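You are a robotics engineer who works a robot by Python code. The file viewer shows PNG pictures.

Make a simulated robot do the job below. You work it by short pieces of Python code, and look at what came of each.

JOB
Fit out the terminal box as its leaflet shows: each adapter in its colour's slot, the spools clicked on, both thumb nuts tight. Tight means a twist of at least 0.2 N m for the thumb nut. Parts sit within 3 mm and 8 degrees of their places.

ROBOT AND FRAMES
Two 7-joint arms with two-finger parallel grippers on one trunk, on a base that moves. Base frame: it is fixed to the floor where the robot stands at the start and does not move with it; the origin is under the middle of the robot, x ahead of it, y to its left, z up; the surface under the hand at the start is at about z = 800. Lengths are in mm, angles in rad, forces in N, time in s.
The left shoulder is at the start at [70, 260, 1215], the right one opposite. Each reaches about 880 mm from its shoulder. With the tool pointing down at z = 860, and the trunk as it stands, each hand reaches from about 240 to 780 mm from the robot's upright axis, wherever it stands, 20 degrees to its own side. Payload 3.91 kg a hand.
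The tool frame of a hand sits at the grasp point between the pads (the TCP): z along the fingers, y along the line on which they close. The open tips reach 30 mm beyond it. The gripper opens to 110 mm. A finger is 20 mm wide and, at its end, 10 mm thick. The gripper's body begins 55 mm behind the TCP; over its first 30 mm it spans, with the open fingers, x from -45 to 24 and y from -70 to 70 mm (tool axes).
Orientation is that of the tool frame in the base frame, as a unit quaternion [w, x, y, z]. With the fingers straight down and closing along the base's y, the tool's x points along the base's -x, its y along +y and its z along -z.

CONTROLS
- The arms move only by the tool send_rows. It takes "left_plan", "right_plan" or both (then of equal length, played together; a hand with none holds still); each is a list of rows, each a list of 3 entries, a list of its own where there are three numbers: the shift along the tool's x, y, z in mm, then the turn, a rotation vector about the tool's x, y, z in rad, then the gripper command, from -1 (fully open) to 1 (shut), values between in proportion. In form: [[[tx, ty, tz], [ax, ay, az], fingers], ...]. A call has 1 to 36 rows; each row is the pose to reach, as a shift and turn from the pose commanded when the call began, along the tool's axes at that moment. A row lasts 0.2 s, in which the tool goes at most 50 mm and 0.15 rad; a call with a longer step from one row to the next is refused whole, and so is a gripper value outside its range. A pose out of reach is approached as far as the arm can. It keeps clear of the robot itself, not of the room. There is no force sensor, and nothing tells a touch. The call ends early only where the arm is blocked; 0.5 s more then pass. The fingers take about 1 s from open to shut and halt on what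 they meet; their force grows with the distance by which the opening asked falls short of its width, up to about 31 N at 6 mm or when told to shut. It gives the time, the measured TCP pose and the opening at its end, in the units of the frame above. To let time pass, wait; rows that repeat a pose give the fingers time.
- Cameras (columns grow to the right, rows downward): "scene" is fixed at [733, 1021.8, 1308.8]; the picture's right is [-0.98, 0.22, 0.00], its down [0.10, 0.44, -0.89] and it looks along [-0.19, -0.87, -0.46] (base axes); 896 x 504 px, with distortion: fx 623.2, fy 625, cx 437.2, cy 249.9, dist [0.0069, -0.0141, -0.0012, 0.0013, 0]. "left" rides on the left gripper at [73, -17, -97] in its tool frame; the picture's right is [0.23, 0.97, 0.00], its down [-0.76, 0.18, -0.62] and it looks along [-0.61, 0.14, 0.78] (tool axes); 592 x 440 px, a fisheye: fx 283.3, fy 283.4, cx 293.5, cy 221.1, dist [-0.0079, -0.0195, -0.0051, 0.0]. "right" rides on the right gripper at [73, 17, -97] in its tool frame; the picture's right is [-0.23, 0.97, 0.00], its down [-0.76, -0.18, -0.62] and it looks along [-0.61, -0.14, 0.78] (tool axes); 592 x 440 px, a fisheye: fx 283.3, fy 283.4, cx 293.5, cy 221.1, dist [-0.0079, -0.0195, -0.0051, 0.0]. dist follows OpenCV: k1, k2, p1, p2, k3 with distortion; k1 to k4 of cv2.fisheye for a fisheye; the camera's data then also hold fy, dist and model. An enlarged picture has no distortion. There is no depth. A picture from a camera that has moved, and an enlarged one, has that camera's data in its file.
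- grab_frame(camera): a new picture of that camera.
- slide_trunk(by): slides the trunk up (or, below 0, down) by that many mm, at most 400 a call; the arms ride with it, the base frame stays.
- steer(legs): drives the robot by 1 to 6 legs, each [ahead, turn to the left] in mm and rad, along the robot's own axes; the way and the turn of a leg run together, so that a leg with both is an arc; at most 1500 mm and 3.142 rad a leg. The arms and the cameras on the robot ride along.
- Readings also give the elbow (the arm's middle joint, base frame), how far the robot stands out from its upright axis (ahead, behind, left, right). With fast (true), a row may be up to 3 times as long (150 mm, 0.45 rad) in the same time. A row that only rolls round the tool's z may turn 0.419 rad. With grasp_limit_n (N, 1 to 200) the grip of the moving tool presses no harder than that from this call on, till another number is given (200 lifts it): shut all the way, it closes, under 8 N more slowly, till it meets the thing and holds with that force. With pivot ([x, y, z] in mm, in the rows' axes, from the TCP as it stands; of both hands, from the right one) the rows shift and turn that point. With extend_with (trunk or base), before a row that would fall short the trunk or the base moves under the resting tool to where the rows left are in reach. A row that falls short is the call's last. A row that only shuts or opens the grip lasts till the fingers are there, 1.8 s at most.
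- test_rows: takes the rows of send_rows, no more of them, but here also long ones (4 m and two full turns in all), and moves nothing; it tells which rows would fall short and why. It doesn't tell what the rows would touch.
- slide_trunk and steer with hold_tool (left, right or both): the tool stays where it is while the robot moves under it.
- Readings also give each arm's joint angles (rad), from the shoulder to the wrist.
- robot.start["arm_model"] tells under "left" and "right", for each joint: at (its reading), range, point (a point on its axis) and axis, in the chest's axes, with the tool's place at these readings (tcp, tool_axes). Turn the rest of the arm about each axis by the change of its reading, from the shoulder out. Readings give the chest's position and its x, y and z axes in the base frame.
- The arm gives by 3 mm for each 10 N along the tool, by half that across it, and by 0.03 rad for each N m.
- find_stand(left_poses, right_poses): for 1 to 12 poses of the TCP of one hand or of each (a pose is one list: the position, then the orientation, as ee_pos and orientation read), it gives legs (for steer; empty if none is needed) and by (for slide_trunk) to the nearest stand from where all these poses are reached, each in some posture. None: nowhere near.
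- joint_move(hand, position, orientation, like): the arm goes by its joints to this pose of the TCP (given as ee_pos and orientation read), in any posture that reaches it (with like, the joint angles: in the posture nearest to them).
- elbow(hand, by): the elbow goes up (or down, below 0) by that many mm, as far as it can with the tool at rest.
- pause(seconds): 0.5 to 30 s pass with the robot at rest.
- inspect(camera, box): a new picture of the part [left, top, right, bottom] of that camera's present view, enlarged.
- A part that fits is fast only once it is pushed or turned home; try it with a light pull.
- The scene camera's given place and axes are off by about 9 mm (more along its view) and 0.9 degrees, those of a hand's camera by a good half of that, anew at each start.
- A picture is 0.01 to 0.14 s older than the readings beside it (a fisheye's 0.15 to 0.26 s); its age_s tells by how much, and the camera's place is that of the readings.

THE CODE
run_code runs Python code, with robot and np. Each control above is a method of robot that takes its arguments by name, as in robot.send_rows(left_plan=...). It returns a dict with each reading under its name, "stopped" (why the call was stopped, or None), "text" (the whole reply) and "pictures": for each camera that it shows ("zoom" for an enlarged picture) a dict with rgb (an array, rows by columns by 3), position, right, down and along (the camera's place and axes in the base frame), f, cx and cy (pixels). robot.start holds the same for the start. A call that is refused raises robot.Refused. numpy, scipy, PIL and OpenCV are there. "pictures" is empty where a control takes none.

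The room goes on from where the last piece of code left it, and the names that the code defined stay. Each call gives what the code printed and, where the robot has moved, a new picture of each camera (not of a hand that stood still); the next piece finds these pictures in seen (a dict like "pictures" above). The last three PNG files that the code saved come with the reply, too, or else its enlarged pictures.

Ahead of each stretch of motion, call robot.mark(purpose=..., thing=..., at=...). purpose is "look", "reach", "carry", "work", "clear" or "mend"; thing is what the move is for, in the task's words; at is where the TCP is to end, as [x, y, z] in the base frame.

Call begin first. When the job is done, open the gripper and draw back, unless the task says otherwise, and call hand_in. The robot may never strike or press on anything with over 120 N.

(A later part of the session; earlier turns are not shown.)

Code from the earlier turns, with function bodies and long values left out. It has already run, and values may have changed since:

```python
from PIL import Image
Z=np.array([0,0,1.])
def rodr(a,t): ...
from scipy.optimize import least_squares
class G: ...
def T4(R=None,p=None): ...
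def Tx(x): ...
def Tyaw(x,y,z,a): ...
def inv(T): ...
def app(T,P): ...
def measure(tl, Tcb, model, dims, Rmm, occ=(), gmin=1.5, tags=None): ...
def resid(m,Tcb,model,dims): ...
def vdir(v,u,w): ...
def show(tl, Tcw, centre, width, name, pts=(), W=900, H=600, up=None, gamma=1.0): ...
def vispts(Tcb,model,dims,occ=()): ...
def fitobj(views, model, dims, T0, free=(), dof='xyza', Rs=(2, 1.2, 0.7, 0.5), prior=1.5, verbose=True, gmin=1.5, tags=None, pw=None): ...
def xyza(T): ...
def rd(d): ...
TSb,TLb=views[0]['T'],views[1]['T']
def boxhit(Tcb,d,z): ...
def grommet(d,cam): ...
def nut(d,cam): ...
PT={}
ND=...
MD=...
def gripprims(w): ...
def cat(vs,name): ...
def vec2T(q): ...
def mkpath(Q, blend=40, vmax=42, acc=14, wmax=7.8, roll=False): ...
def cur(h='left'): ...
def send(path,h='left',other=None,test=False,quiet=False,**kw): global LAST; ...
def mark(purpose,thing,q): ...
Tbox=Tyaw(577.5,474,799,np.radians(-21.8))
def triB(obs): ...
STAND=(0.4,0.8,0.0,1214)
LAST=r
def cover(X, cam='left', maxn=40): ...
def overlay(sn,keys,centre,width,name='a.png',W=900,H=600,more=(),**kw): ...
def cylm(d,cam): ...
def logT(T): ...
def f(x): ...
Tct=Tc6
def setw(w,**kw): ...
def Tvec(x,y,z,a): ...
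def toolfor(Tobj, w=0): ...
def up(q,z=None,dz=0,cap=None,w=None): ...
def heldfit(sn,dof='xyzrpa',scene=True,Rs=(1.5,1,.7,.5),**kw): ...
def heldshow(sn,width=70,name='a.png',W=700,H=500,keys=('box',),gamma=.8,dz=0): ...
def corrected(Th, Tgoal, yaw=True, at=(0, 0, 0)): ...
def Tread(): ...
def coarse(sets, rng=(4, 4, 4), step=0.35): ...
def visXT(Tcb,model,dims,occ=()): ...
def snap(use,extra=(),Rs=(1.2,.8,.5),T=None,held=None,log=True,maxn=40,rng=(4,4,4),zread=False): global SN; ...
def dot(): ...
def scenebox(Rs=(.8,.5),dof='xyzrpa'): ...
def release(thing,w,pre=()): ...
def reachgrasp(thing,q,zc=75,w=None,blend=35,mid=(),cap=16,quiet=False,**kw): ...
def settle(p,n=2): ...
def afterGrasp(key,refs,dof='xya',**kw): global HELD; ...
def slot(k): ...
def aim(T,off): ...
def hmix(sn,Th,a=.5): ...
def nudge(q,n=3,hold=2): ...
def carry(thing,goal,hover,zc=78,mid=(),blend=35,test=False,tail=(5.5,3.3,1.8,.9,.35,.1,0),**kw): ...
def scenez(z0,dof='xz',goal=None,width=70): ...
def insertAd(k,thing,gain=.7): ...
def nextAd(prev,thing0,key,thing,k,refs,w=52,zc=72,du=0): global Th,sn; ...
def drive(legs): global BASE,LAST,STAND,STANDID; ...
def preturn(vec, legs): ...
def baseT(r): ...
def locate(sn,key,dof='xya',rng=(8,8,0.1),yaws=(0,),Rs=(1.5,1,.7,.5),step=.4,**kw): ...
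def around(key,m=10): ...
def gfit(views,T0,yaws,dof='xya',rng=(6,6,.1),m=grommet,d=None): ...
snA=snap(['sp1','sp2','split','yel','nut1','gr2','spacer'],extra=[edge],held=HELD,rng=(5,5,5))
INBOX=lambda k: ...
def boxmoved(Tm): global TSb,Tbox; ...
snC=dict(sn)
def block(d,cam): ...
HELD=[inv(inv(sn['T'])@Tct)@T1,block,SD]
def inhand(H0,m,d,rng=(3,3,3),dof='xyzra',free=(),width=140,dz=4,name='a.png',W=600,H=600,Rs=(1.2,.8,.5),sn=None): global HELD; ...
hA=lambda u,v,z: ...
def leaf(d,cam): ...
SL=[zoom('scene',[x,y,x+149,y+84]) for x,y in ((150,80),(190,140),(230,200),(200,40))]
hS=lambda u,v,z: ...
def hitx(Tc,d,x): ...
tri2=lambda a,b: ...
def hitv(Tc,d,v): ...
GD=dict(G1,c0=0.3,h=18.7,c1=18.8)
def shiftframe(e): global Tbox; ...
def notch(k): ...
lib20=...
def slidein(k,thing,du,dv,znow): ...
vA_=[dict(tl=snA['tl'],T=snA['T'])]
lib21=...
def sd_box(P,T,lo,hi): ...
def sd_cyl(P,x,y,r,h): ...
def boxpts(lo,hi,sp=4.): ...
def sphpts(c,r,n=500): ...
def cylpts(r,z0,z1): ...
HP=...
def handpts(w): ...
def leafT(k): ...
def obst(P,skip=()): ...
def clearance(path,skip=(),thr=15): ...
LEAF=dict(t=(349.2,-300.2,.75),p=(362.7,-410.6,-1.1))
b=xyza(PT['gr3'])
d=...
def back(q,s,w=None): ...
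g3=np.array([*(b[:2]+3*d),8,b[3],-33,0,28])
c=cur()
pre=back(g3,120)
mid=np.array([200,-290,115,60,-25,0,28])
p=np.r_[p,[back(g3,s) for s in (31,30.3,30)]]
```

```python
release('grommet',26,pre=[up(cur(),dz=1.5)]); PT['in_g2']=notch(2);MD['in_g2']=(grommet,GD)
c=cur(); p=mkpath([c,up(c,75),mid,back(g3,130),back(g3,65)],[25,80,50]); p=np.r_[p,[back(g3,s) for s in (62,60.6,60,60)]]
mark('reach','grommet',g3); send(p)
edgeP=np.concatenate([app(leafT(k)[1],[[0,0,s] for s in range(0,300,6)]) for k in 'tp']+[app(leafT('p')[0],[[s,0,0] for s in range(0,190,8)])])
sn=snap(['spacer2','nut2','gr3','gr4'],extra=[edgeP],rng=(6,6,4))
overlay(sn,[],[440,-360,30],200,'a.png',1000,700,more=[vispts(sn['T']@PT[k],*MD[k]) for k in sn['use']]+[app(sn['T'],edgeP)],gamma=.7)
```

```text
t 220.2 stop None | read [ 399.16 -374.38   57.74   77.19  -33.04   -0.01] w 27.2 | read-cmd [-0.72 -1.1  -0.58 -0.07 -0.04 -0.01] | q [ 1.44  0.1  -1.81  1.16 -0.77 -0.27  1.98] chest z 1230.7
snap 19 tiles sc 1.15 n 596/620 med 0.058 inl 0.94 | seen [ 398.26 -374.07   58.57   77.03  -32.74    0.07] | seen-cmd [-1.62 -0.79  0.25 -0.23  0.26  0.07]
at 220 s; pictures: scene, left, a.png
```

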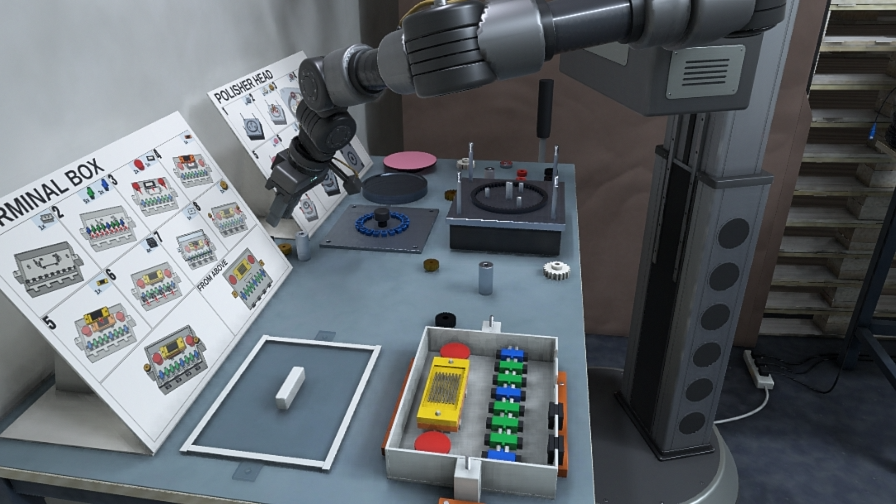

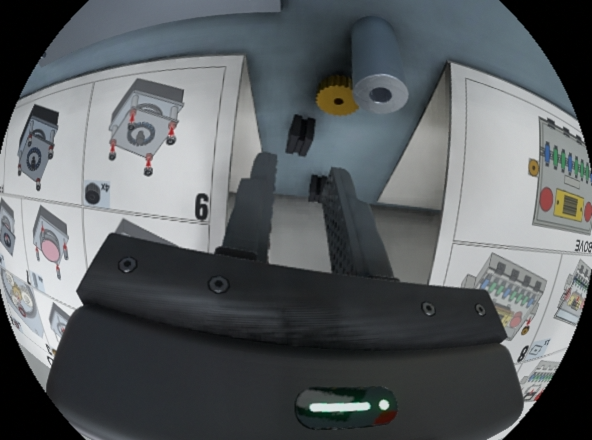

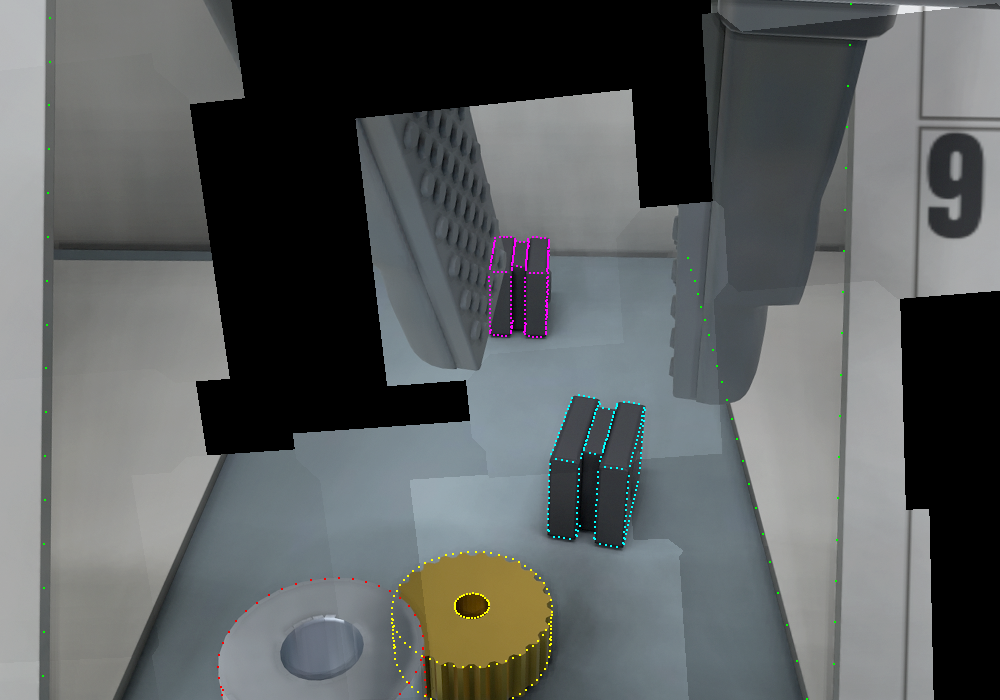

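```python
snD=dict(sn); ex=np.concatenate([app(leafT('t')[0],[[s,0,0] for s in range(0,190,8)]+[[0,s,0] for s in range(0,120,8)]),app(leafT('p')[0],[[0,-s,0] for s in range(0,120,8)]),[[553,v,0] for v in range(-410,-300,10)]])
snD['tl']=sn['tl']+cover(app(sn['T'],ex))
e=sn['vec']-cur()[:6]; q=g3.copy(); q[:3]-=e[:3]*[.8,1,1]
p=mkpath([cur(),back(q,35),list(q)+[12]],10,acc=8); last=p[-1].copy(); last[6]=0
mark('reach','grommet',q); r=send(np.r_[p,[p[-1]],[last],[last]])
sn=afterGrasp('gr3',['spacer2','nut2','gr4'],gmin=.8); heldshow(sn,50,'b.png',keys=(),W=450,H=450,dz=10,gamma=.5)
snE=dict(sn); snE['tl']=sn['tl']+cover(app(sn['T'],np.r_[ex,edgeP]))
```

```text
t 222.7 stop None | read [ 432.46 -380.96    7.15   77.23  -33.07    0.12] w 14.0 | read-cmd [-0.58 -1.27 -0.6  -0.03 -0.07  0.12] | q [ 1.34 -0.04 -1.84  0.8  -0.67 -0.14  1.83] chest z 1230.7
snap 10 tiles sc 1.10 n 280/299 med 0.036 inl 0.88 | seen [ 432.34 -380.93    6.8    76.92  -32.93   -0.07] | seen-cmd [-0.7  -1.24 -0.94 -0.34  0.07 -0.07]
n [124] of [124] med 0.077 inl 0.93
part [ 429.07 -380.02    0.     77.42] was [ 428.82 -379.82    0.     77.26] in tool [ 6.55  0.14 33.87] width 14.0
at 223 s; pictures: scene, left, b.png
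```

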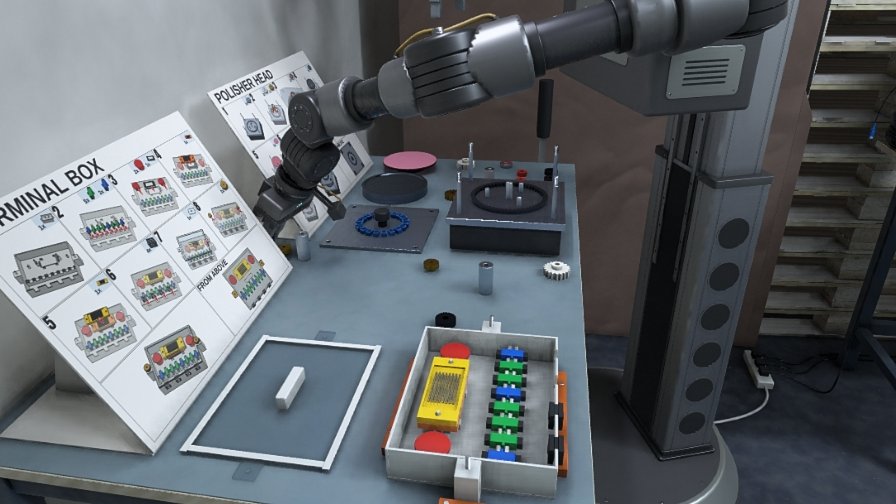

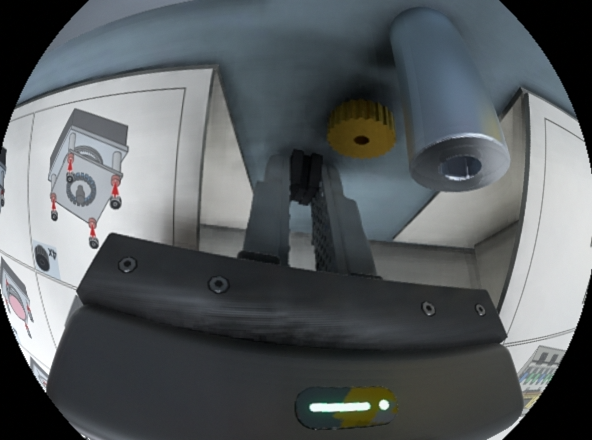

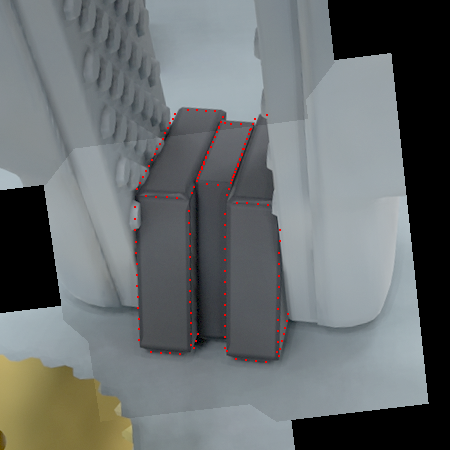

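```python
OFF=np.array([-.6,.3,.4,-.2]); hover=23
q=toolfor(aim(notch(4),OFF)); c=cur(); print(q)
p=mkpath([c,back(c,125),[170,-260,115,45,-33,0,0],up(q,92),up(q,dz=hover+7)],[50,80,30]); p=np.r_[p,[up(q,dz=hover+t) for t in (5.5,3.3,1.8,.9,.35,.1,0,0,0)]]
print(len(p),clearance(p,thr=15)); t=send(p,test=True)
if 'every row' in t['text']:
    mark('carry','grommet',q); send(p)
    sn=snap(['box'],held=HELD,rng=(4,4,3));Th=heldfit(sn,dof='xyza',gmin=.8); heldshow(sn,55,W=500,H=500,dz=3,gamma=.6)
```

```text
[-83.06 -78.69  28.41  -0.26 -33.     0.     0.  ]
29 {('body', 'leaf_t'): (14.0, 0), ('fing', 'table'): (7.6, 0), ('fing', 'box'): (4.0, 28)}
29 rows; every row is in reach
t 228.6 stop None | read [-82.9  -79.15  51.93  -0.18 -33.01   0.31] w 13.9 | read-cmd [ 0.16 -0.46  0.52  0.08 -0.01  0.31] | q [ 1.6   1.3  -2.07  1.76 -1.07  0.5   0.08] chest z 1230.4
snap 17 tiles sc 0.94 n 384/719 med 0.045 inl 0.96 | seen [-83.76 -78.71  51.99  -0.4  -32.62   0.37] | seen-cmd [-0.7  -0.02  0.59 -0.14  0.38  0.37]
n [127, 111] of [127, 111] med 0.094 inl 0.93
held at [-83.81 -74.74  45.52   0.32   0.37  -0.97] expected [-83.62 -75.28  45.21   0.32   0.37  -0.15]
at 229 s; pictures: scene, left, a.png
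```

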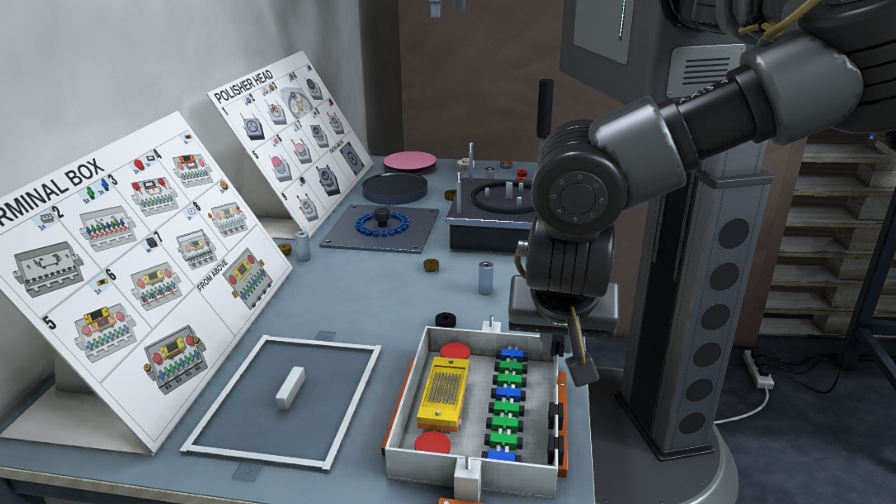

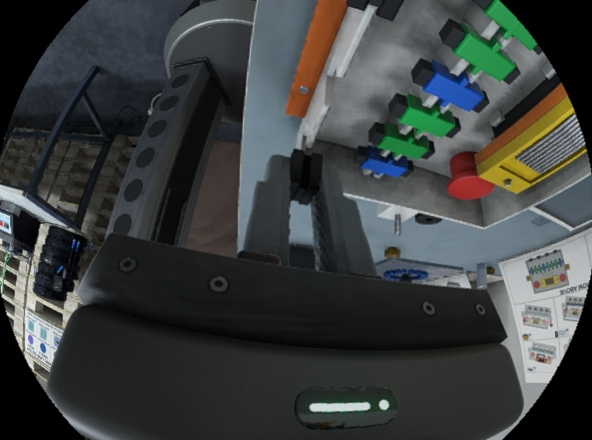

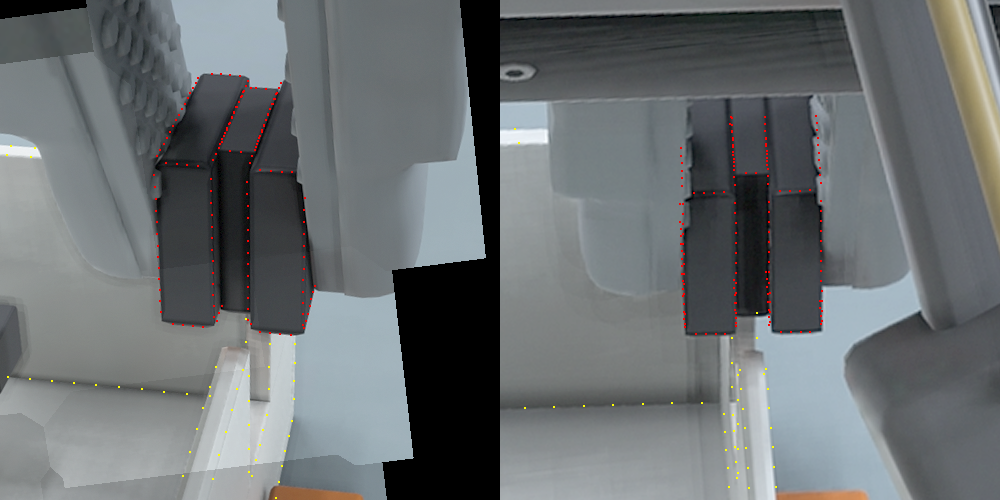

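```python
q=cur(); q[0]+=.12; q[3]+=.3; z0=q[2]-(45.3-22)
mark('carry','grommet',up(q,z0))
send(np.array([up(q,dz=-z) for z in (.6,1.7,2.9,4,5.2,6.5,7.6,8)]));T=scenez(15.5,goal=notch(4),width=60)
if T[2,3]<38.6:
    send(np.array([up(q,z0+z) for z in (12.5,8.5,4.5,1.5,-.8,-2,-2.4,-2.4)]));T=scenez(2,goal=notch(4),width=60)
```

```text
t 230.3 stop None | read [-83.   -78.33  43.23  -0.18 -33.01   0.31] w 13.9 | read-cmd [-0.07  0.36 -0.18 -0.22 -0.01  0.31] | q [ 1.58  1.29 -2.08  1.75 -1.05  0.49  0.07] chest z 1230.4
n [86] of [86] med 0.077 inl 0.89
scene: part at [-83.19 -75.    36.69   0.  ] goal [-83.5 -75.   22.    0. ]
t 232.0 stop None | read [-82.64 -79.26  28.13  -0.18 -33.01   0.31] w 13.9 | read-cmd [ 0.29 -0.58  2.42 -0.22 -0.01  0.31] | q [ 1.54  1.28 -2.08  1.72 -1.01  0.49  0.06] chest z 1230.5
n [45] of [45] med 0.057 inl 0.85
scene: part at [-83.5  -75.    21.71   0.  ] goal [-83.5 -75.   22.    0. ]
at 232 s; pictures: scene, left, a.png
```

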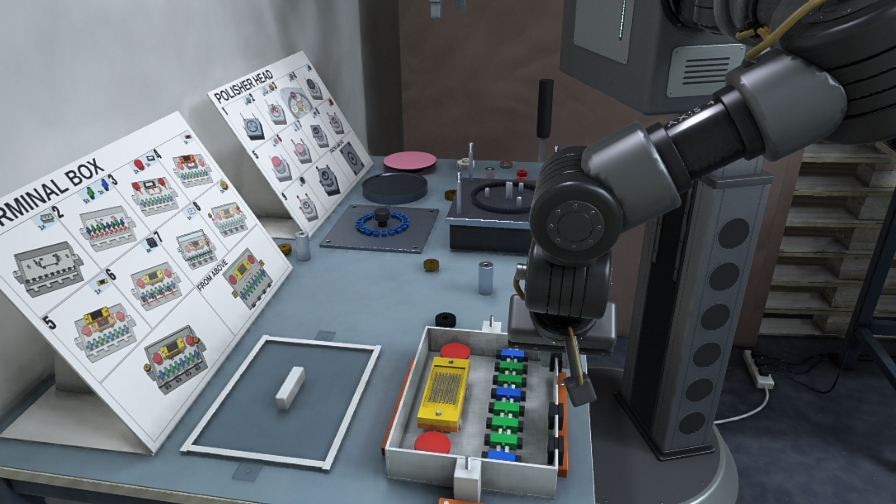

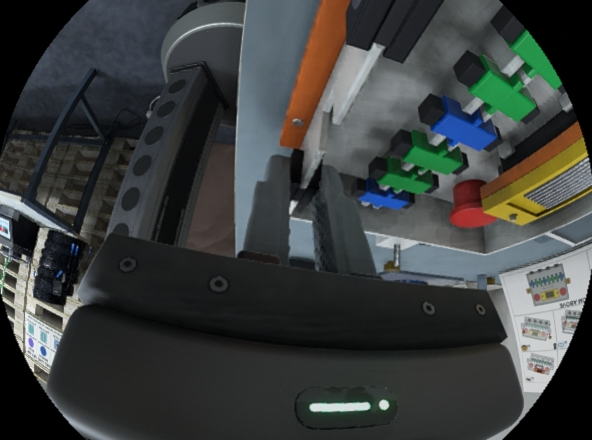

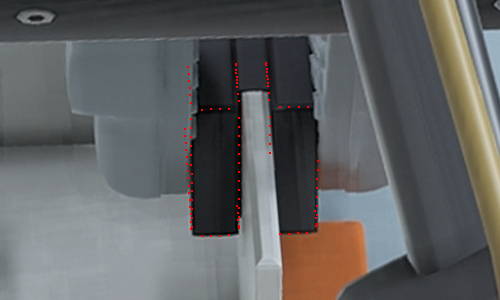

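```python
def leaf(d,cam):
    g=G('leaf2',cam,4.)
    for k,s in (('t',1),('p',-1)):
        u,v,a,t=d[k+'u'],d[k+'v'],np.radians(d[k+'a']/5),np.radians(d['t']/5)
        e=np.array([np.cos(a),np.sin(a),0]);n=np.array([-np.sin(a),np.cos(a),0])*s;w=e*np.sin(t)+Z*np.cos(t);m=e*np.cos(t)-Z*np.sin(t);o=np.array([u,v,d['z']])
        g.tag=k;g.line(o,o+w*d['L']);g.line(o+m*d['th']+w*8,o+m*d['th']+w*d['L']);g.line(o,o+n*(410 if k=='t' else 200));g.line(o+w*d['L'],o+w*d['L']+n*150)
        b0=np.array([u,v,0.]);g.line(b0+e*15+Z*d['ph'],b0+e*180+Z*d['ph']);g.line(b0+e*15,b0+e*180)
    return g
LF=dict(tu=349.2,tv=-300.2,ta=3.75,pu=362.7,pv=-410.6,pa=-5.5,t=150,L=303,th=4,z=3,ph=3)
o=[show(s_['tl'],s_['T'],c_,50,None,[vispts(s_['T'],leaf,LF)],370,420,gamma=.8) for s_ in (snD,snE) for c_ in ([360,-300,10],[372,-411,10])]
cat(o,'a.png')
```

```text
at 232 s; pictures: a.png
```

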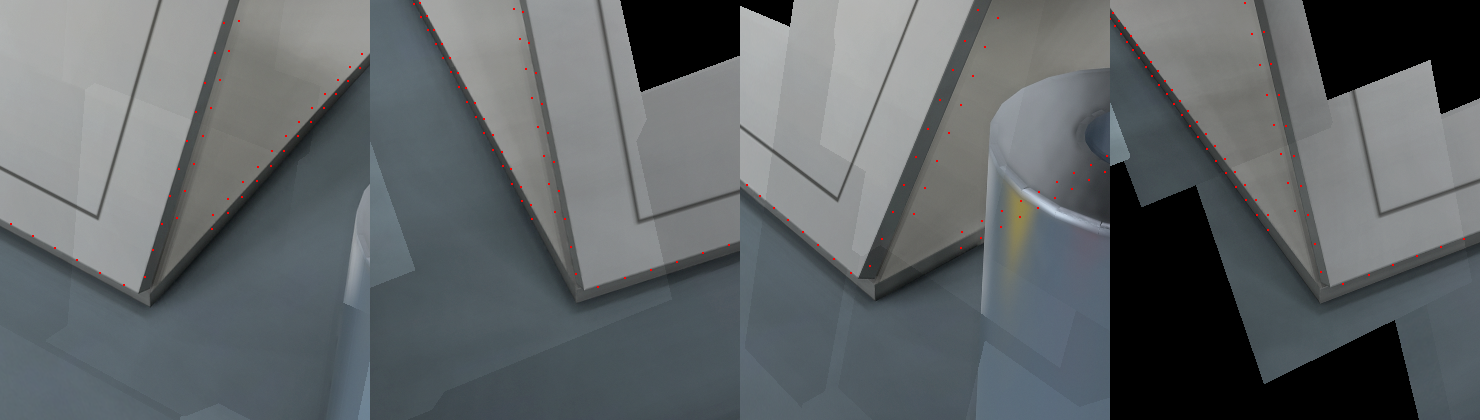

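```python
def leaf(d,cam):
    g=G('leaf3',cam,4.)
    for k,s in (('t',1),('p',-1)):
        u,v,a,t=d[k+'u'],d[k+'v'],np.radians(d[k+'a']/5),np.radians(d['t']/5)
        e=np.array([np.cos(a),np.sin(a),0]);n=np.array([-np.sin(a),np.cos(a),0])*s;w=e*np.sin(t)+Z*np.cos(t);m=e*np.cos(t)-Z*np.sin(t);o=np.array([u,v,d['z']])
        g.tag=k;g.line(o,o+w*d['L']);g.line(o+m*d['th']+w*8,o+m*d['th']+w*d['L']);g.line(o,o+n*(410 if k=='t' else 200));g.line(o+w*d['L'],o+w*d['L']+n*150)
        b0=np.array([u,v,0.])+e*d['du'];g.line(b0+e*15+Z*d['ph'],b0+e*175+Z*d['ph']);g.line(b0+e*5,b0+e*175);g.line(b0+n*3,b0+n*(410 if k=='t' else 200))
    return g
def leafocc(d):
    out=[]
    for k,(y0,y1) in (('t',(.6,420)),('p',(-420,-.6))):
        Tl=Tvec(d[k+'u'],d[k+'v'],d['z'],d[k+'a']/5)@T4(rodr([0,1,0],np.radians(d['t']/5)));out.append((Tl,[('b',np.array([1.,y0+.7*(k=='t'),2]),np.array([1.6,y1-.7*(k=='p'),300]))]*3))
    return out
LF=dict(tu=348.3,tv=-300.2,ta=3.75,pu=362.3,pv=-410.6,pa=-5.5,t=150,L=303,th=2.5,z=3.5,ph=2.3,du=2)
Gobj={'spacer2':PT['spacer2'],'nut2':PT['nut2'],'gr4':PT['gr4']}
VV=[dict(tl=s_['tl'],T=s_['T'].copy(),T0=s_['T'].copy(),w=s_['w'],held=s_['held'],pp=pp,pr=pr) for s_,pp,pr in ((snA,.5,.002),(snC,1,.004),(snD,2,.005),(snE,2,.005))]+[dict(tl=SL,T=TSb.copy(),T0=TSb.copy(),w=None,pp=.3,pr=.0005)]
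free=list(LF); L0_=dict(LF); names=list(Gobj)
for Rmm in (2,1.5,1,.7,.5):
    ms=[]
    for v in VV:
        oc=[(v['T']@T,pr) for T,pr in leafocc(LF)]+[(v['T']@Gobj[k],MD[k][0](MD[k][1],np.array([0,0,500.])).prims) for k in names]
        if v['w']: oc.append((Tct,gripprims(v['w']+1.5)))
        ms.append([measure(v['tl'],v['T'],leaf,LF,Rmm,oc)]+[measure(v['tl'],v['T']@Gobj[k],*MD[k],Rmm,oc) for k in names])
    nv=len(VV)
    def unpack(x):
        d={k:LF[k]+x[i] for i,k in enumerate(free)};o=len(free)
        Ts=[Tx(x[o+6*i:o+6*i+6])@v['T'] for i,v in enumerate(VV)];o+=6*nv
        Os=[Gobj[k]@Tyaw(x[o+3*i],x[o+3*i+1],0,x[o+3*i+2]*(k=='gr4')) for i,k in enumerate(names)];return d,Ts,Os
    def f(x):
        d,Ts,Os=unpack(x);r=[]
        for v,T,m in zip(VV,Ts,ms):
            if len(m[0]['ids']): r.append(resid(m[0],T,leaf,d)*m[0]['w'])
            for k,O,mm in zip(names,Os,m[1:]):
                if len(mm['ids']): r.append(resid(mm,T@O,*MD[k])*mm['w']*.6)
            E=logT(T@inv(v['T0']));r.append(np.r_[E[:3]/v['pp'],E[3:]/v['pr']]*.1)
        r.append(np.array([(d[k]-L0_[k])/3*.1 for k in free]));r.append(x[-9:]*.01)
        return np.concatenate(r)
    s=least_squares(f,np.zeros(len(free)+6*nv+9),x_scale=[1]*len(free)+[1,1,1,.003,.003,.003]*nv+[1,1,.03]*3,loss='cauchy',f_scale=max(.12,Rmm/4),max_nfev=12)
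    LF,Ts,Os=unpack(s.x)
    for v,T in zip(VV,Ts): v['T']=T
    Gobj=dict(zip(names,Os)); print(Rmm,[len(m[0]['ids']) for m in ms],'med %.3f'%np.median(np.abs(s.fun)))
print(rd(LF),{k:xyza(T) for k,T in Gobj.items()})
gap=lambda u:(LF['tv']+(u-LF['tu'])*np.tan(np.radians(LF['ta']/5)),LF['pv']+(u-LF['pu'])*np.tan(np.radians(LF['pa']/5)))
for u in (360,400,450,480,510): a_,b_=gap(u); print(u,round(a_,2),round(b_,2),'gap %.2f mid %.2f'%(a_-b_,(a_+b_)/2))
o=[show(v['tl'],v['T'],c_,50,None,[vispts(v['T'],leaf,LF)],370,420,gamma=.8) for v in VV[2:4] for c_ in ([360,-300,10],[372,-411,10])]
cat(o,'a.png')
```

```text
2 [316, 114, 361, 257, 405] med 0.107
1.5 [300, 115, 361, 253, 481] med 0.085
1 [300, 115, 362, 254, 480] med 0.071
0.7 [285, 106, 363, 253, 479] med 0.062
0.5 [285, 105, 350, 250, 477] med 0.053
{'tu': 347.85, 'tv': -299.83, 'ta': 5.09, 'pu': 363.95, 'pv': -410.32, 'pa': -5.79, 't': 149.29, 'L': 303.14, 'th': -0.0, 'z': 3.07, 'ph': 0.02, 'du': 2.69} {'spacer2': array([ 344.85, -342.99,    0.  ,    0.  ]), 'nut2': array([ 386.41, -356.03,    0.  ,    0.  ]), 'gr4': array([ 511.69, -361.75,    0.  ,   88.5 ])}
360 -299.61 -410.24 gap 110.62 mid -354.92
400 -298.9 -411.04 gap 112.14 mid -354.97
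450 -298.01 -412.05 gap 114.04 mid -355.03
480 -297.48 -412.66 gap 115.18 mid -355.07
510 -296.95 -413.27 gap 116.32 mid -355.11
at 232 s; pictures: a.png
```

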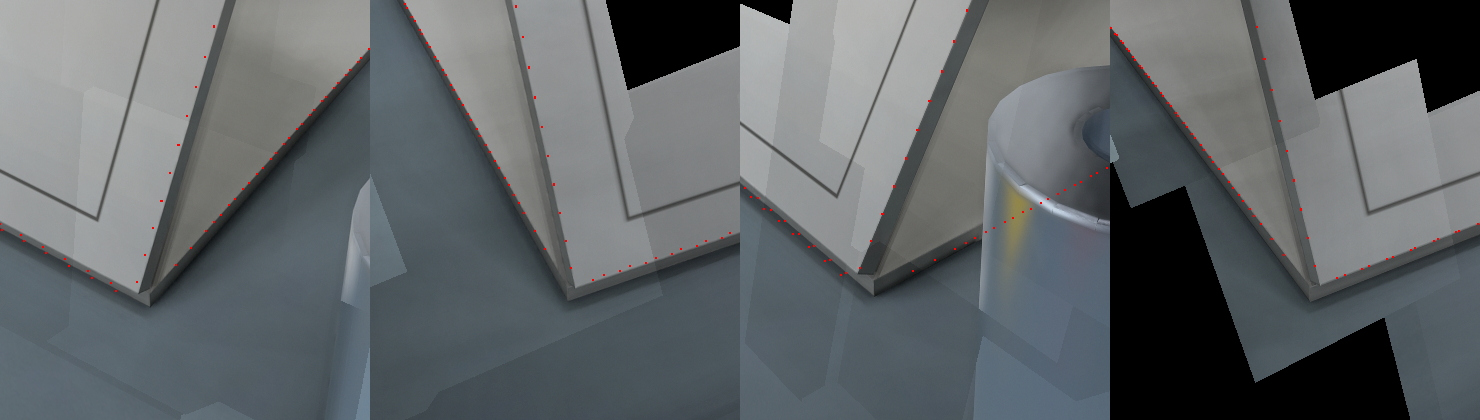

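```python
TD_,TE_=VV[2]['T'],VV[3]['T']
for nm,(i,a,j,b_) in dict(tfront=(0,(139,293),2,(119,274)),tplate=(0,(150,306),2,(135,295)),tplatetop=(0,(151,293),2,(134,281)),pfront=(1,(204,288),3,(210,285)),pplate=(1,(197,301),3,(202,302)),pplatetop=(1,(197,288),3,(202,289))).items():
    print(nm,triB([(TD_,vdir(o[i],*a)),(TE_,vdir(o[j],*b_))]),boxhit(TD_,vdir(o[i],*a),0 if nm.endswith('plate') else 2 if 'top' in nm else 3.3))
```

```text
tfront (array([ 347.76, -301.31,    5.83]), array([-0.16,  0.68,  0.25,  0.37, -0.82, -0.58])) [ 349.11 -300.09    3.3 ]
tplate (array([ 350.04, -301.35,    0.89]), array([-0.19,  0.84,  0.29,  0.43, -1.02, -0.68])) [ 350.25 -300.99    0.  ]
tplatetop (array([ 349.95, -301.57,    3.7 ]), array([-0.1 ,  0.44,  0.16,  0.23, -0.53, -0.36])) [ 350.88 -300.76    2.  ]
pfront (array([ 362.32, -409.33,    4.99]), array([-0.02,  0.1 , -0.05,  0.02, -0.15,  0.1 ])) [ 363.56 -409.97    3.3 ]
pplate (array([ 364.35, -409.34,   -0.02]), array([ 0.01, -0.07,  0.04, -0.01,  0.11, -0.07])) [ 364.36 -409.33    0.  ]
pplatetop (array([ 365.12, -409.72,    1.66]), array([ 0.04, -0.2 ,  0.1 , -0.05,  0.3 , -0.19])) [ 364.94 -409.58    2.  ]
at 232 s; pictures: none, as the robot has not moved
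```

```python
def leaf(d,cam):
    g=G('leaf4',cam,4.)
    for k,s in (('t',1),('p',-1)):
        u,v,a,t=d[k+'u'],d[k+'v'],np.radians(d[k+'a']/5),np.radians(d['t']/5)
        e=np.array([np.cos(a),np.sin(a),0]);n=np.array([-np.sin(a),np.cos(a),0])*s;w=e*np.sin(t)+Z*np.cos(t);m=e*np.cos(t)-Z*np.sin(t);o=np.array([u,v,d['z']])
        g.tag=k;g.line(o,o+w*d['L']);g.line(o,o+n*(410 if k=='t' else 200));g.line(o+w*d['L'],o+w*d['L']+n*150)
        b0=np.array([u,v,0.]);g.line(b0+e*15+Z*d['ph'],b0+e*175+Z*d['ph'])
    return g
def leafjoint(VV,LF,Gobj,Rs,free):
    L0_=dict(LF);names=list(Gobj);nv=len(VV);no=len(names)
    for Rmm in Rs:
        ms=[]
        for v in VV:
            oc=[(v['T']@T,pr) for T,pr in leafocc(LF)]+[(v['T']@Gobj[k],MD[k][0](MD[k][1],np.array([0,0,500.])).prims) for k in names]
            if v['w']: oc.append((Tct,gripprims(v['w']+1.5)))
            ms.append([measure(v['tl'],v['T'],leaf,LF,Rmm,oc,gmin=3)]+[measure(v['tl'],v['T']@Gobj[k],*MD[k],Rmm,oc) for k in names])
        def unpack(x):
            d=dict(LF);d.update({k:LF[k]+x[i] for i,k in enumerate(free)});o=len(free)
            Ts=[Tx(x[o+6*i:o+6*i+6])@v['T'] for i,v in enumerate(VV)];o+=6*nv
            Os=[Gobj[k]@Tyaw(x[o+3*i],x[o+3*i+1],0,x[o+3*i+2]*(k=='gr4')) for i,k in enumerate(names)];return d,Ts,Os
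        def f(x):
            d,Ts,Os=unpack(x);r=[]
            for v,T,m in zip(VV,Ts,ms):
                if len(m[0]['ids']): r.append(resid(m[0],T,leaf,d)*m[0]['w']*v.get('wt',1))
                for k,O,mm in zip(names,Os,m[1:]):
                    if len(mm['ids']): r.append(resid(mm,T@O,*MD[k])*mm['w']*.5*v.get('wt',1))
                E=logT(T@inv(v['T0']));r.append(np.r_[E[:3]/v['pp'],E[3:]/v['pr']]*.1)
            r.append(np.array([(d[k]-L0_[k])/3*.1 for k in free]));r.append(x[-3*no:]*.01)
            return np.concatenate(r)
        s=least_squares(f,np.zeros(len(free)+6*nv+3*no),x_scale=[1]*len(free)+[1,1,1,.003,.003,.003]*nv+[1,1,.03]*no,loss='cauchy',f_scale=max(.12,Rmm/4),max_nfev=12)
        LF,Ts,Os=unpack(s.x)
        for v,T in zip(VV,Ts): v['T']=T
        Gobj=dict(zip(names,Os))
    print([len(m[0]['ids']) for m in ms],'med',[round(float(np.median(np.abs(resid(m[0],v['T'],leaf,LF)))),2) for m,v in zip(ms,VV)]);return LF,Gobj
for v in VV: v['T']=v['T0'].copy()
VV[4]['wt']=.4
LF=dict(tu=348.6,tv=-301,ta=4.5,pu=362.6,pv=-410,pa=-5.5,t=150,L=303,z=3.8,ph=2.2)
Gobj={'spacer2':PT['spacer2'],'nut2':PT['nut2'],'gr4':PT['gr4']}
LF,Gobj=leafjoint(VV,LF,Gobj,(1.3,1.1,.9,.7,.5),['tu','tv','ta','pu','pv','pa','t','L','z'])
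print(rd(LF),{k:xyza(T) for k,T in Gobj.items()})
for u in (360,400,450,480,510): a_,b_=gap(u); print(u,round(a_,2),round(b_,2),'gap %.2f mid %.2f'%(a_-b_,(a_+b_)/2))
o=[show(v['tl'],v['T'],c_,70,None,[vispts(v['T'],leaf,LF)],370,420,gamma=.8) for v in VV[2:4] for c_ in ([365,-300,20],[377,-411,20])]
cat(o,'a.png')
o2=[show(v['tl'],v['T'],c_,70,None,[vispts(v['T'],leaf,LF)],370,320,gamma=.8) for v,c_ in ((VV[2],[410,-300,110]),(VV[2],[415,-411,90]),(VV[0],[430,-411,120]),(VV[0],[420,-300,100]))]
cat(o2,'b.png')
```

```text
[173, 60, 188, 131, 215] med [0.02, 0.02, 0.02, 0.02, 0.01]
{'tu': 347.73, 'tv': -300.41, 'ta': 4.64, 'pu': 361.27, 'pv': -409.72, 'pa': -6.95, 't': 149.83, 'L': 253.54, 'z': 4.93, 'ph': 2.2} {'spacer2': array([ 343.94, -343.2 ,    0.  ,    0.  ]), 'nut2': array([ 385.47, -356.48,    0.  ,    0.  ]), 'gr4': array([ 510.77, -362.44,    0.  ,   88.18])}
360 -300.21 -409.69 gap 109.48 mid -354.95
400 -299.56 -410.66 gap 111.10 mid -355.11
450 -298.75 -411.88 gap 113.13 mid -355.32
480 -298.27 -412.61 gap 114.34 mid -355.44
510 -297.78 -413.33 gap 115.55 mid -355.56
at 232 s; pictures: a.png, b.png
```

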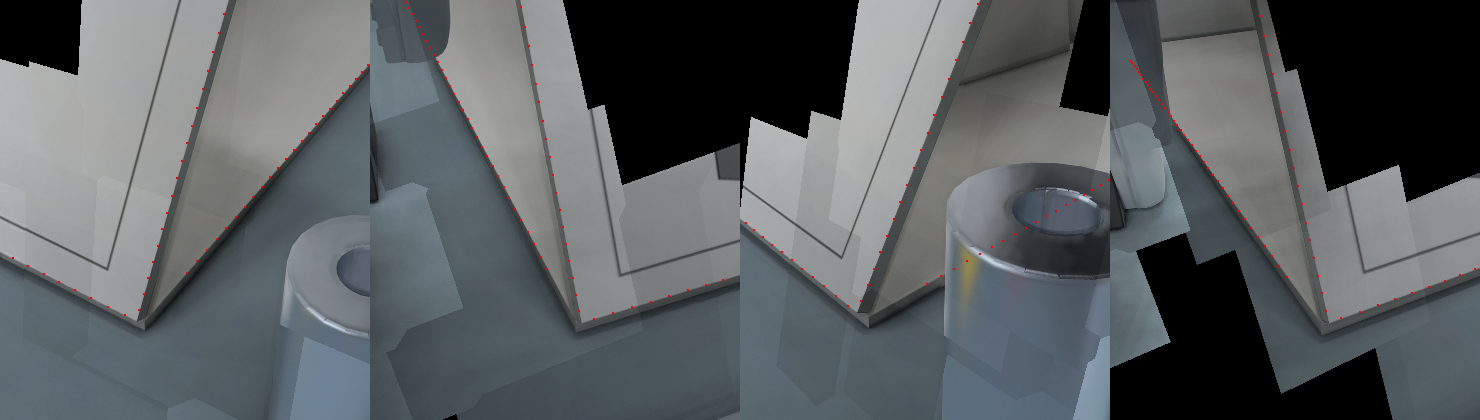

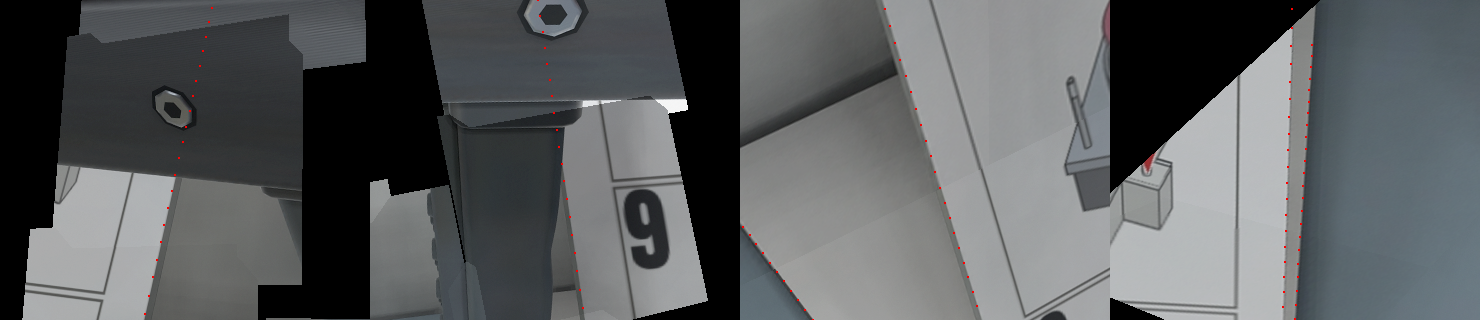

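```python
import inspect as _i
print(cur());print({k:np.round(xyza(T),1) for k,T in PT.items()});print(LEAF,LF);print(Gobj);print(len(VV));print(LAST['text']);print(xyza(Tbox));print(Tct)
```

```text
[-82.94 -78.69  25.71   0.04 -33.    -0.     0.  ]
{'lid': array([230.9,   1.7,   0. ,  -0.1]), 'nut1': array([ 119.1, -336.5,    0. ,   -0.1]), 'spacer': array([  22.8, -277. ,    0. ,   -0.1]), 'S8': array([-30. , -87.5,  18. ,   0. ]), 'S7': array([-30. , -62.5,  18. ,   0. ]), 'S6': array([-30. , -37.5,  18. ,   0. ]), 'S5': array([-30. , -12.5,  18. ,   0. ]), 'S4': array([-30. ,  12.5,  18. ,   0. ]), 'S3': array([-30. ,  37.5,  18. ,   0. ]), 'S1': array([-30. ,  87.5,  18. ,   0. ]), 'gr4': array([ 511.3, -363.1,    0. ,   88.2]), 'S2': array([-30. ,  62.5,  18. ,   0. ]), 'in_sp1': array([42., 81.,  4.,  0.]), 'in_sp2': array([ 42., -81.,   4.,   0.]), 'in_split': array([42.,  0.,  7.,  0.]), 'in_or': array([42. ,  0. , 20.8,  0. ]), 'in_yel': array([42. ,  0. , 28.6,  0. ]), 'in_g1': array([-83.5,  75. ,  22. ,   0. ]), 'nut2': array([ 385.8, -357.2,    0. ,    0. ]), 'spacer2': array([ 344.2, -343.8,    0. ,    0. ]), 'in_g2': array([-83.5,  25. ,  22. ,   0. ])}
{'t': (349.2, -300.2, 0.75), 'p': (362.7, -410.6, -1.1)} {'tu': np.float64(347.7343384378367), 'tv': np.float64(-300.4101794200294), 'ta': np.float64(4.643286013634996), 'pu': np.float64(361.2731497781296), 'pv': np.float64(-409.7242723219974), 'pa': np.float64(-6.95153038642184), 't': np.float64(149.8335692490608), 'L': np.float64(253.539328767783), 'z': np.float64(4.934247818513765), 'ph': 2.2}
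{'spacer2': array([[   1.  ,    0.  ,    0.  ,  343.94],
       [   0.  ,    1.  ,    0.  , -343.2 ],
       [   0.  ,    0.  ,    1.  ,    0.  ],
       [   0.  ,    0.  ,    0.  ,    1.  ]]), 'nut2': array([[   1.  ,    0.  ,    0.  ,  385.47],
       [   0.  ,    1.  ,    0.  , -356.48],
       [   0.  ,    0.  ,    1.  ,    0.  ],
       [   0.  ,    0.  ,    0.  ,    1.  ]]), 'gr4': array([[   0.03,   -1.  ,    0.  ,  510.77],
       [   1.  ,    0.03,    0.  , -362.44],
       [   0.  ,    0.  ,    1.  ,    0.  ],
       [   0.  ,    0.  ,    0.  ,    1.  ]])}
5
clock: 232.0
left_ee_pos: [477.6, 445.1, 853.8]
left_orientation: [0.158, 0.792, 0.54, -0.236]
left_width: 13.9
left_joint angles: [1.536, 1.276, -2.08, 1.716, -1.007, 0.49, 0.056]
left_elbow: [325.8, 612.6, 1208.3]
right_ee_pos: [445.0, -291.6, 1179.7]
right_orientation: [0.0, 0.305, 0.952, 0.001]
right_width: 110.3
right_joint angles: [2.571, 0.829, -1.927, 2.491, -1.281, 0.716, -2.452]
right_elbow: [342.6, -521.2, 1459.8]
left joints allow a turn about the tool's z of: [3.142, -2.967]
trunk travel left (down, up): [-739.0, 201.0]
robot x, y, heading: [117.4, 1.4, -0.008]
stands out: [451.0, 284.0, 685.0, 595.0]
chest position: [118.2, -0.9, 1230.5]
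chest axes: [[1.0, -0.0065, 0.0003], [0.0065, 1.0, 0.0004], [-0.0003, -0.0003, 1.0]]
[577.18 474.04 800.51 -21.15]
[[  0.23   0.97  -0.     3.75]
 [ -0.76   0.18  -0.62  -4.44]
 [ -0.61   0.15   0.78 123.7 ]
 [  0.     0.     0.     1.  ]]
at 232 s; pictures: none, as the robot has not moved
```

```python
s=open('lib.py').read()
import re
i=s.find('def vec2T')
print(s[i-5200:i-1400])
r=robot.grab_frame(camera='scene');Image.fromarray(r['pictures']['scene']['rgb']).resize((1792,1008),Image.LANCZOS).save('a.png')
```

```text
']/2,rz))
    g.tag='nest';nu=d['nu'];g.box(nu-d['padu'],nu+d['padu'],-d['padv'],d['padv'],fz,d['padz'],'t')
    for s in (-1,1):
        g.tag='nest'
        g.box(nu-d['etu'],nu+d['etu'],s*d['etv'],s*(d['etv']+d['tt']),fz,d['tz'])
        for s2 in (-1,1): g.box(nu+s2*d['stu'],nu+s2*(d['stu']+d['tt']),s*d['stv0'],s*d['stv1'],fz,d['tz'])
        g.tag='pin'
        g.cyl(nu,s*d['pinv'],d['shr'],fz,d['shz']);g.cyl(nu,s*d['pinv'],d['pinr'],d['shz'],d['pinz'],'sb')
        g.tag='peg'
        g.cyl(nu,s*d['pegv'],d['pegr'],fz,d['pegz'],'sbt')
        g.tag='ear';g.box(-d['eu'],d['eu'],s*b,s*d['ev'],0,H,'tv')
        g.tag='stud';g.cyl(0,s*d['sv'],d['sr'],H,d['sz'],'s')
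    return g

def tr
at 232 s; pictures: a.png
```

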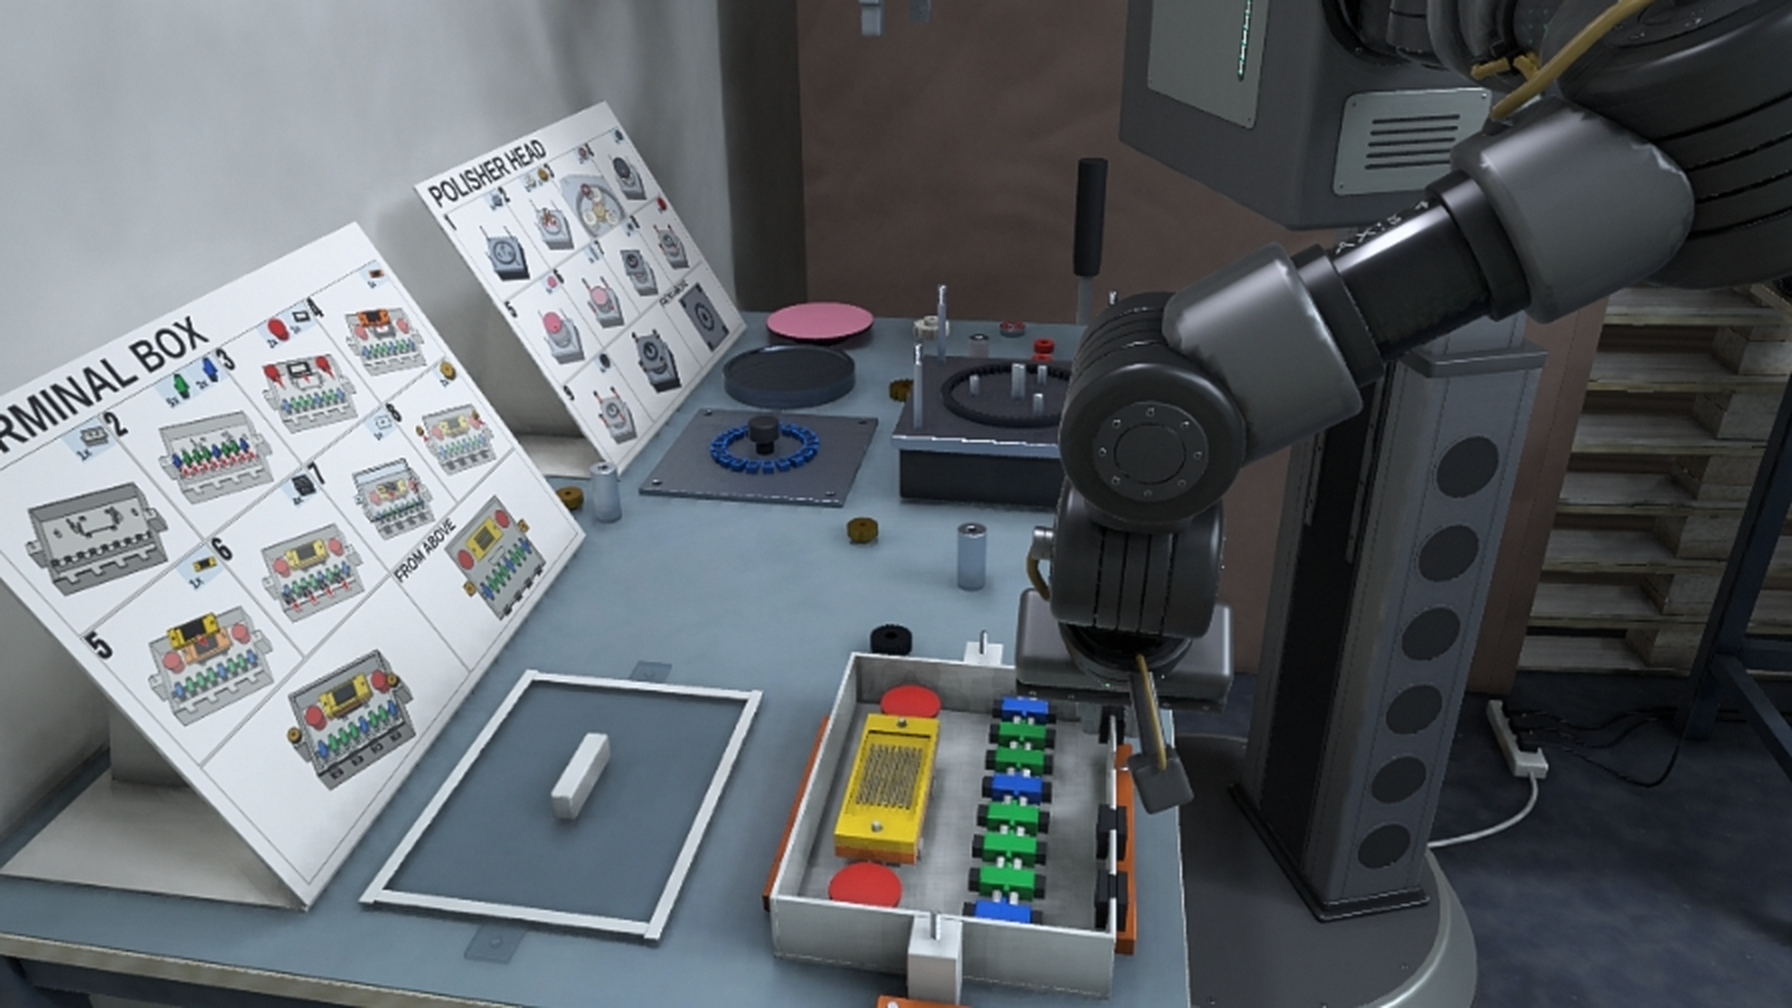

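```python
ims=[]
for b in ([165,170,265,260],[125,305,225,400],[410,245,510,335],[255,215,335,275]):
    z=robot.inspect(camera='scene',box=b)['pictures']['zoom']['rgb'];ims.append(Image.fromarray(z).resize((800,int(800*z.shape[0]/z.shape[1])),Image.LANCZOS))
im=Image.new('RGB',(1600,1500));[im.paste(x,((i%2)*800,(i//2)*770)) for i,x in enumerate(ims)];im.save('a.png');dot()
```

```text
at 232 s; pictures: a.png, z.png
```

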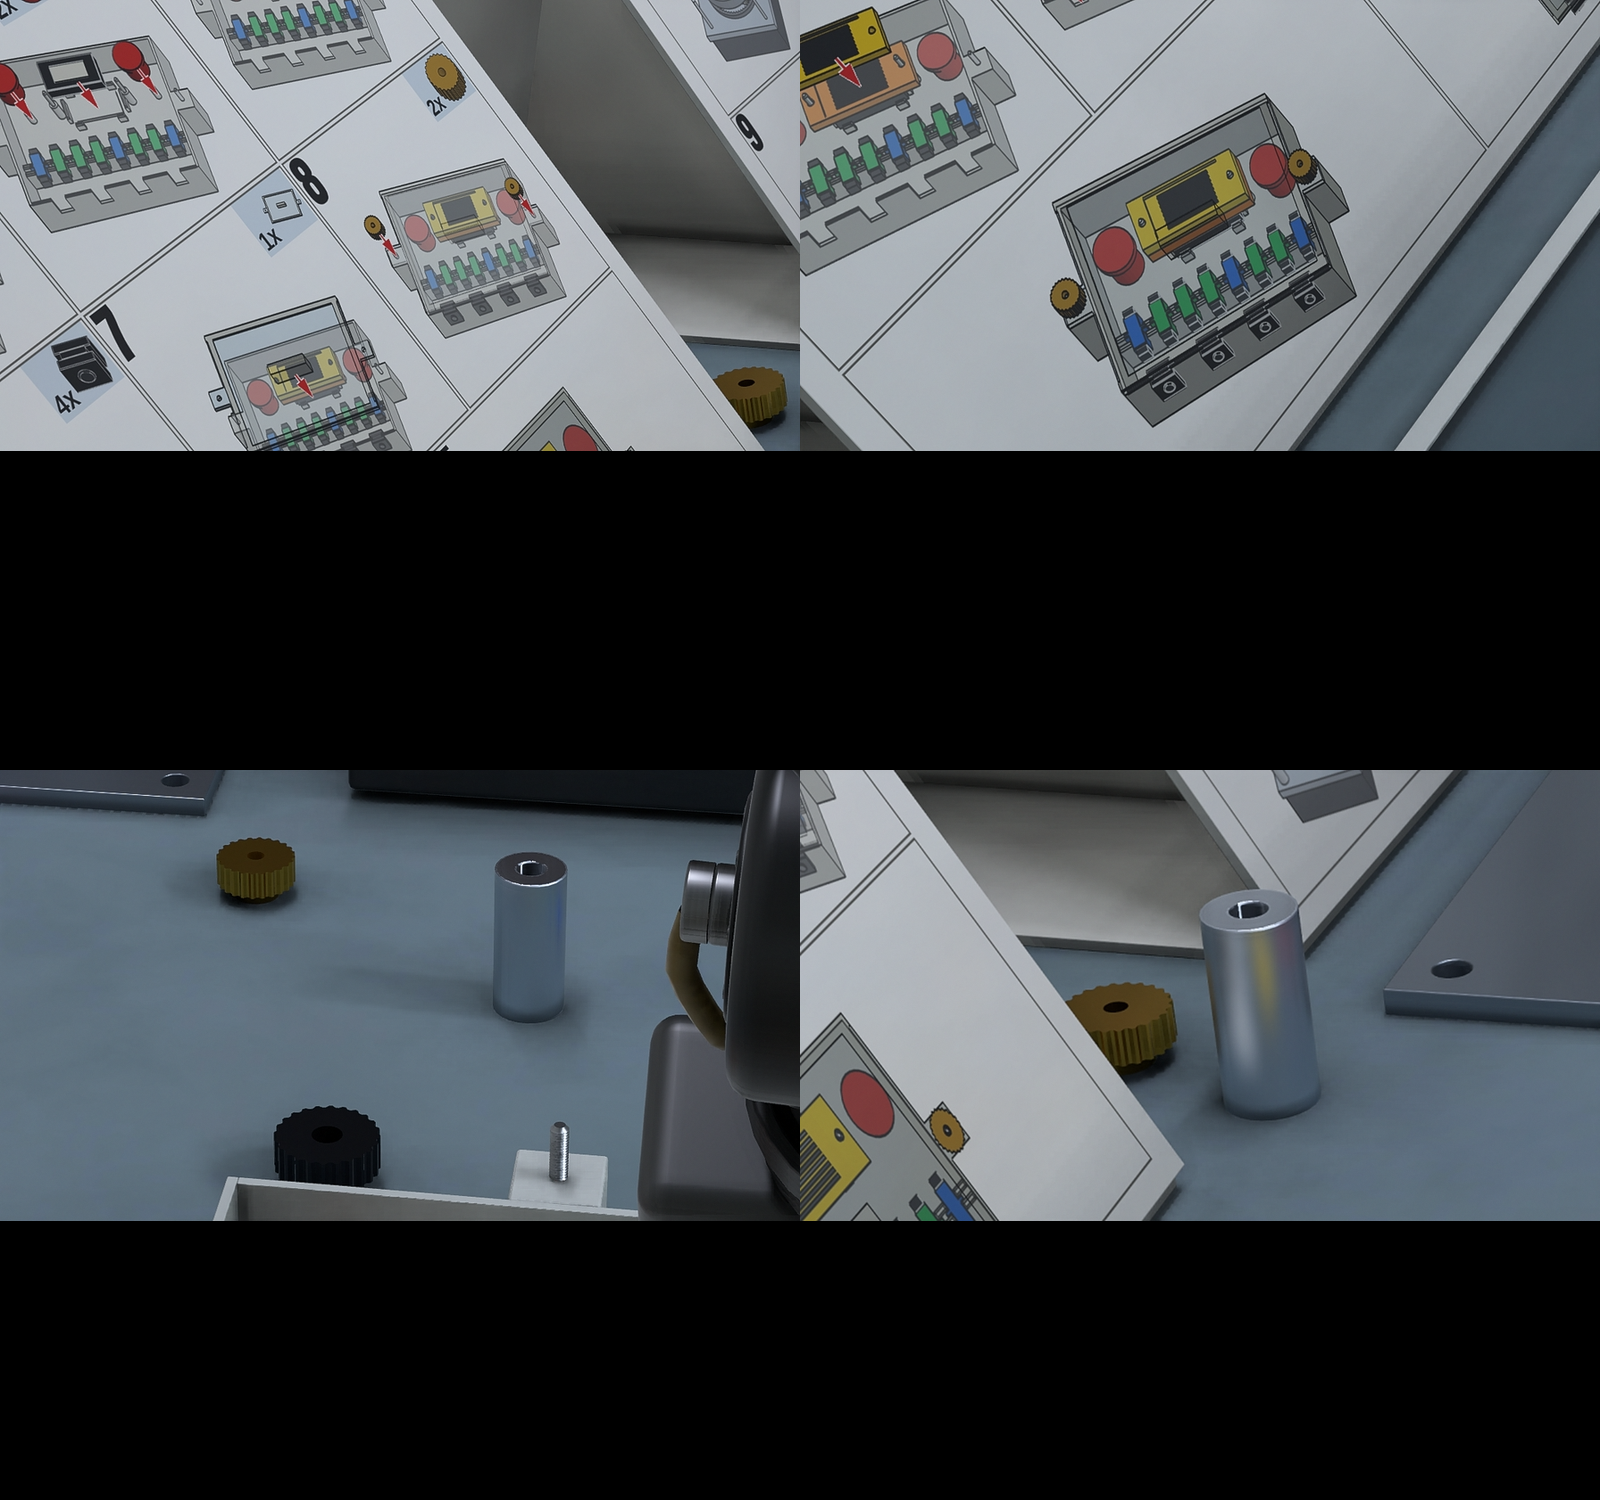

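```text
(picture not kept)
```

```python
LF['L']=303.
for k in Gobj: PT[k]=Gobj[k].copy()
def leafT(k):
    u,v,a=LF[k+'u'],LF[k+'v'],LF[k+'a']/5
    return Tvec(u,v,2,a),Tvec(u,v,LF['z'],a)@T4(rodr([0,1,0],np.radians(30)))
print(STAND)
i=s.find('def fk');print(s[i-300:i+1700])
```

```text
(np.float64(119.4), np.float64(-1.1), np.float64(-0.005799934963979347), 1225.3)
at 232 s; pictures: none, as the robot has not moved
```

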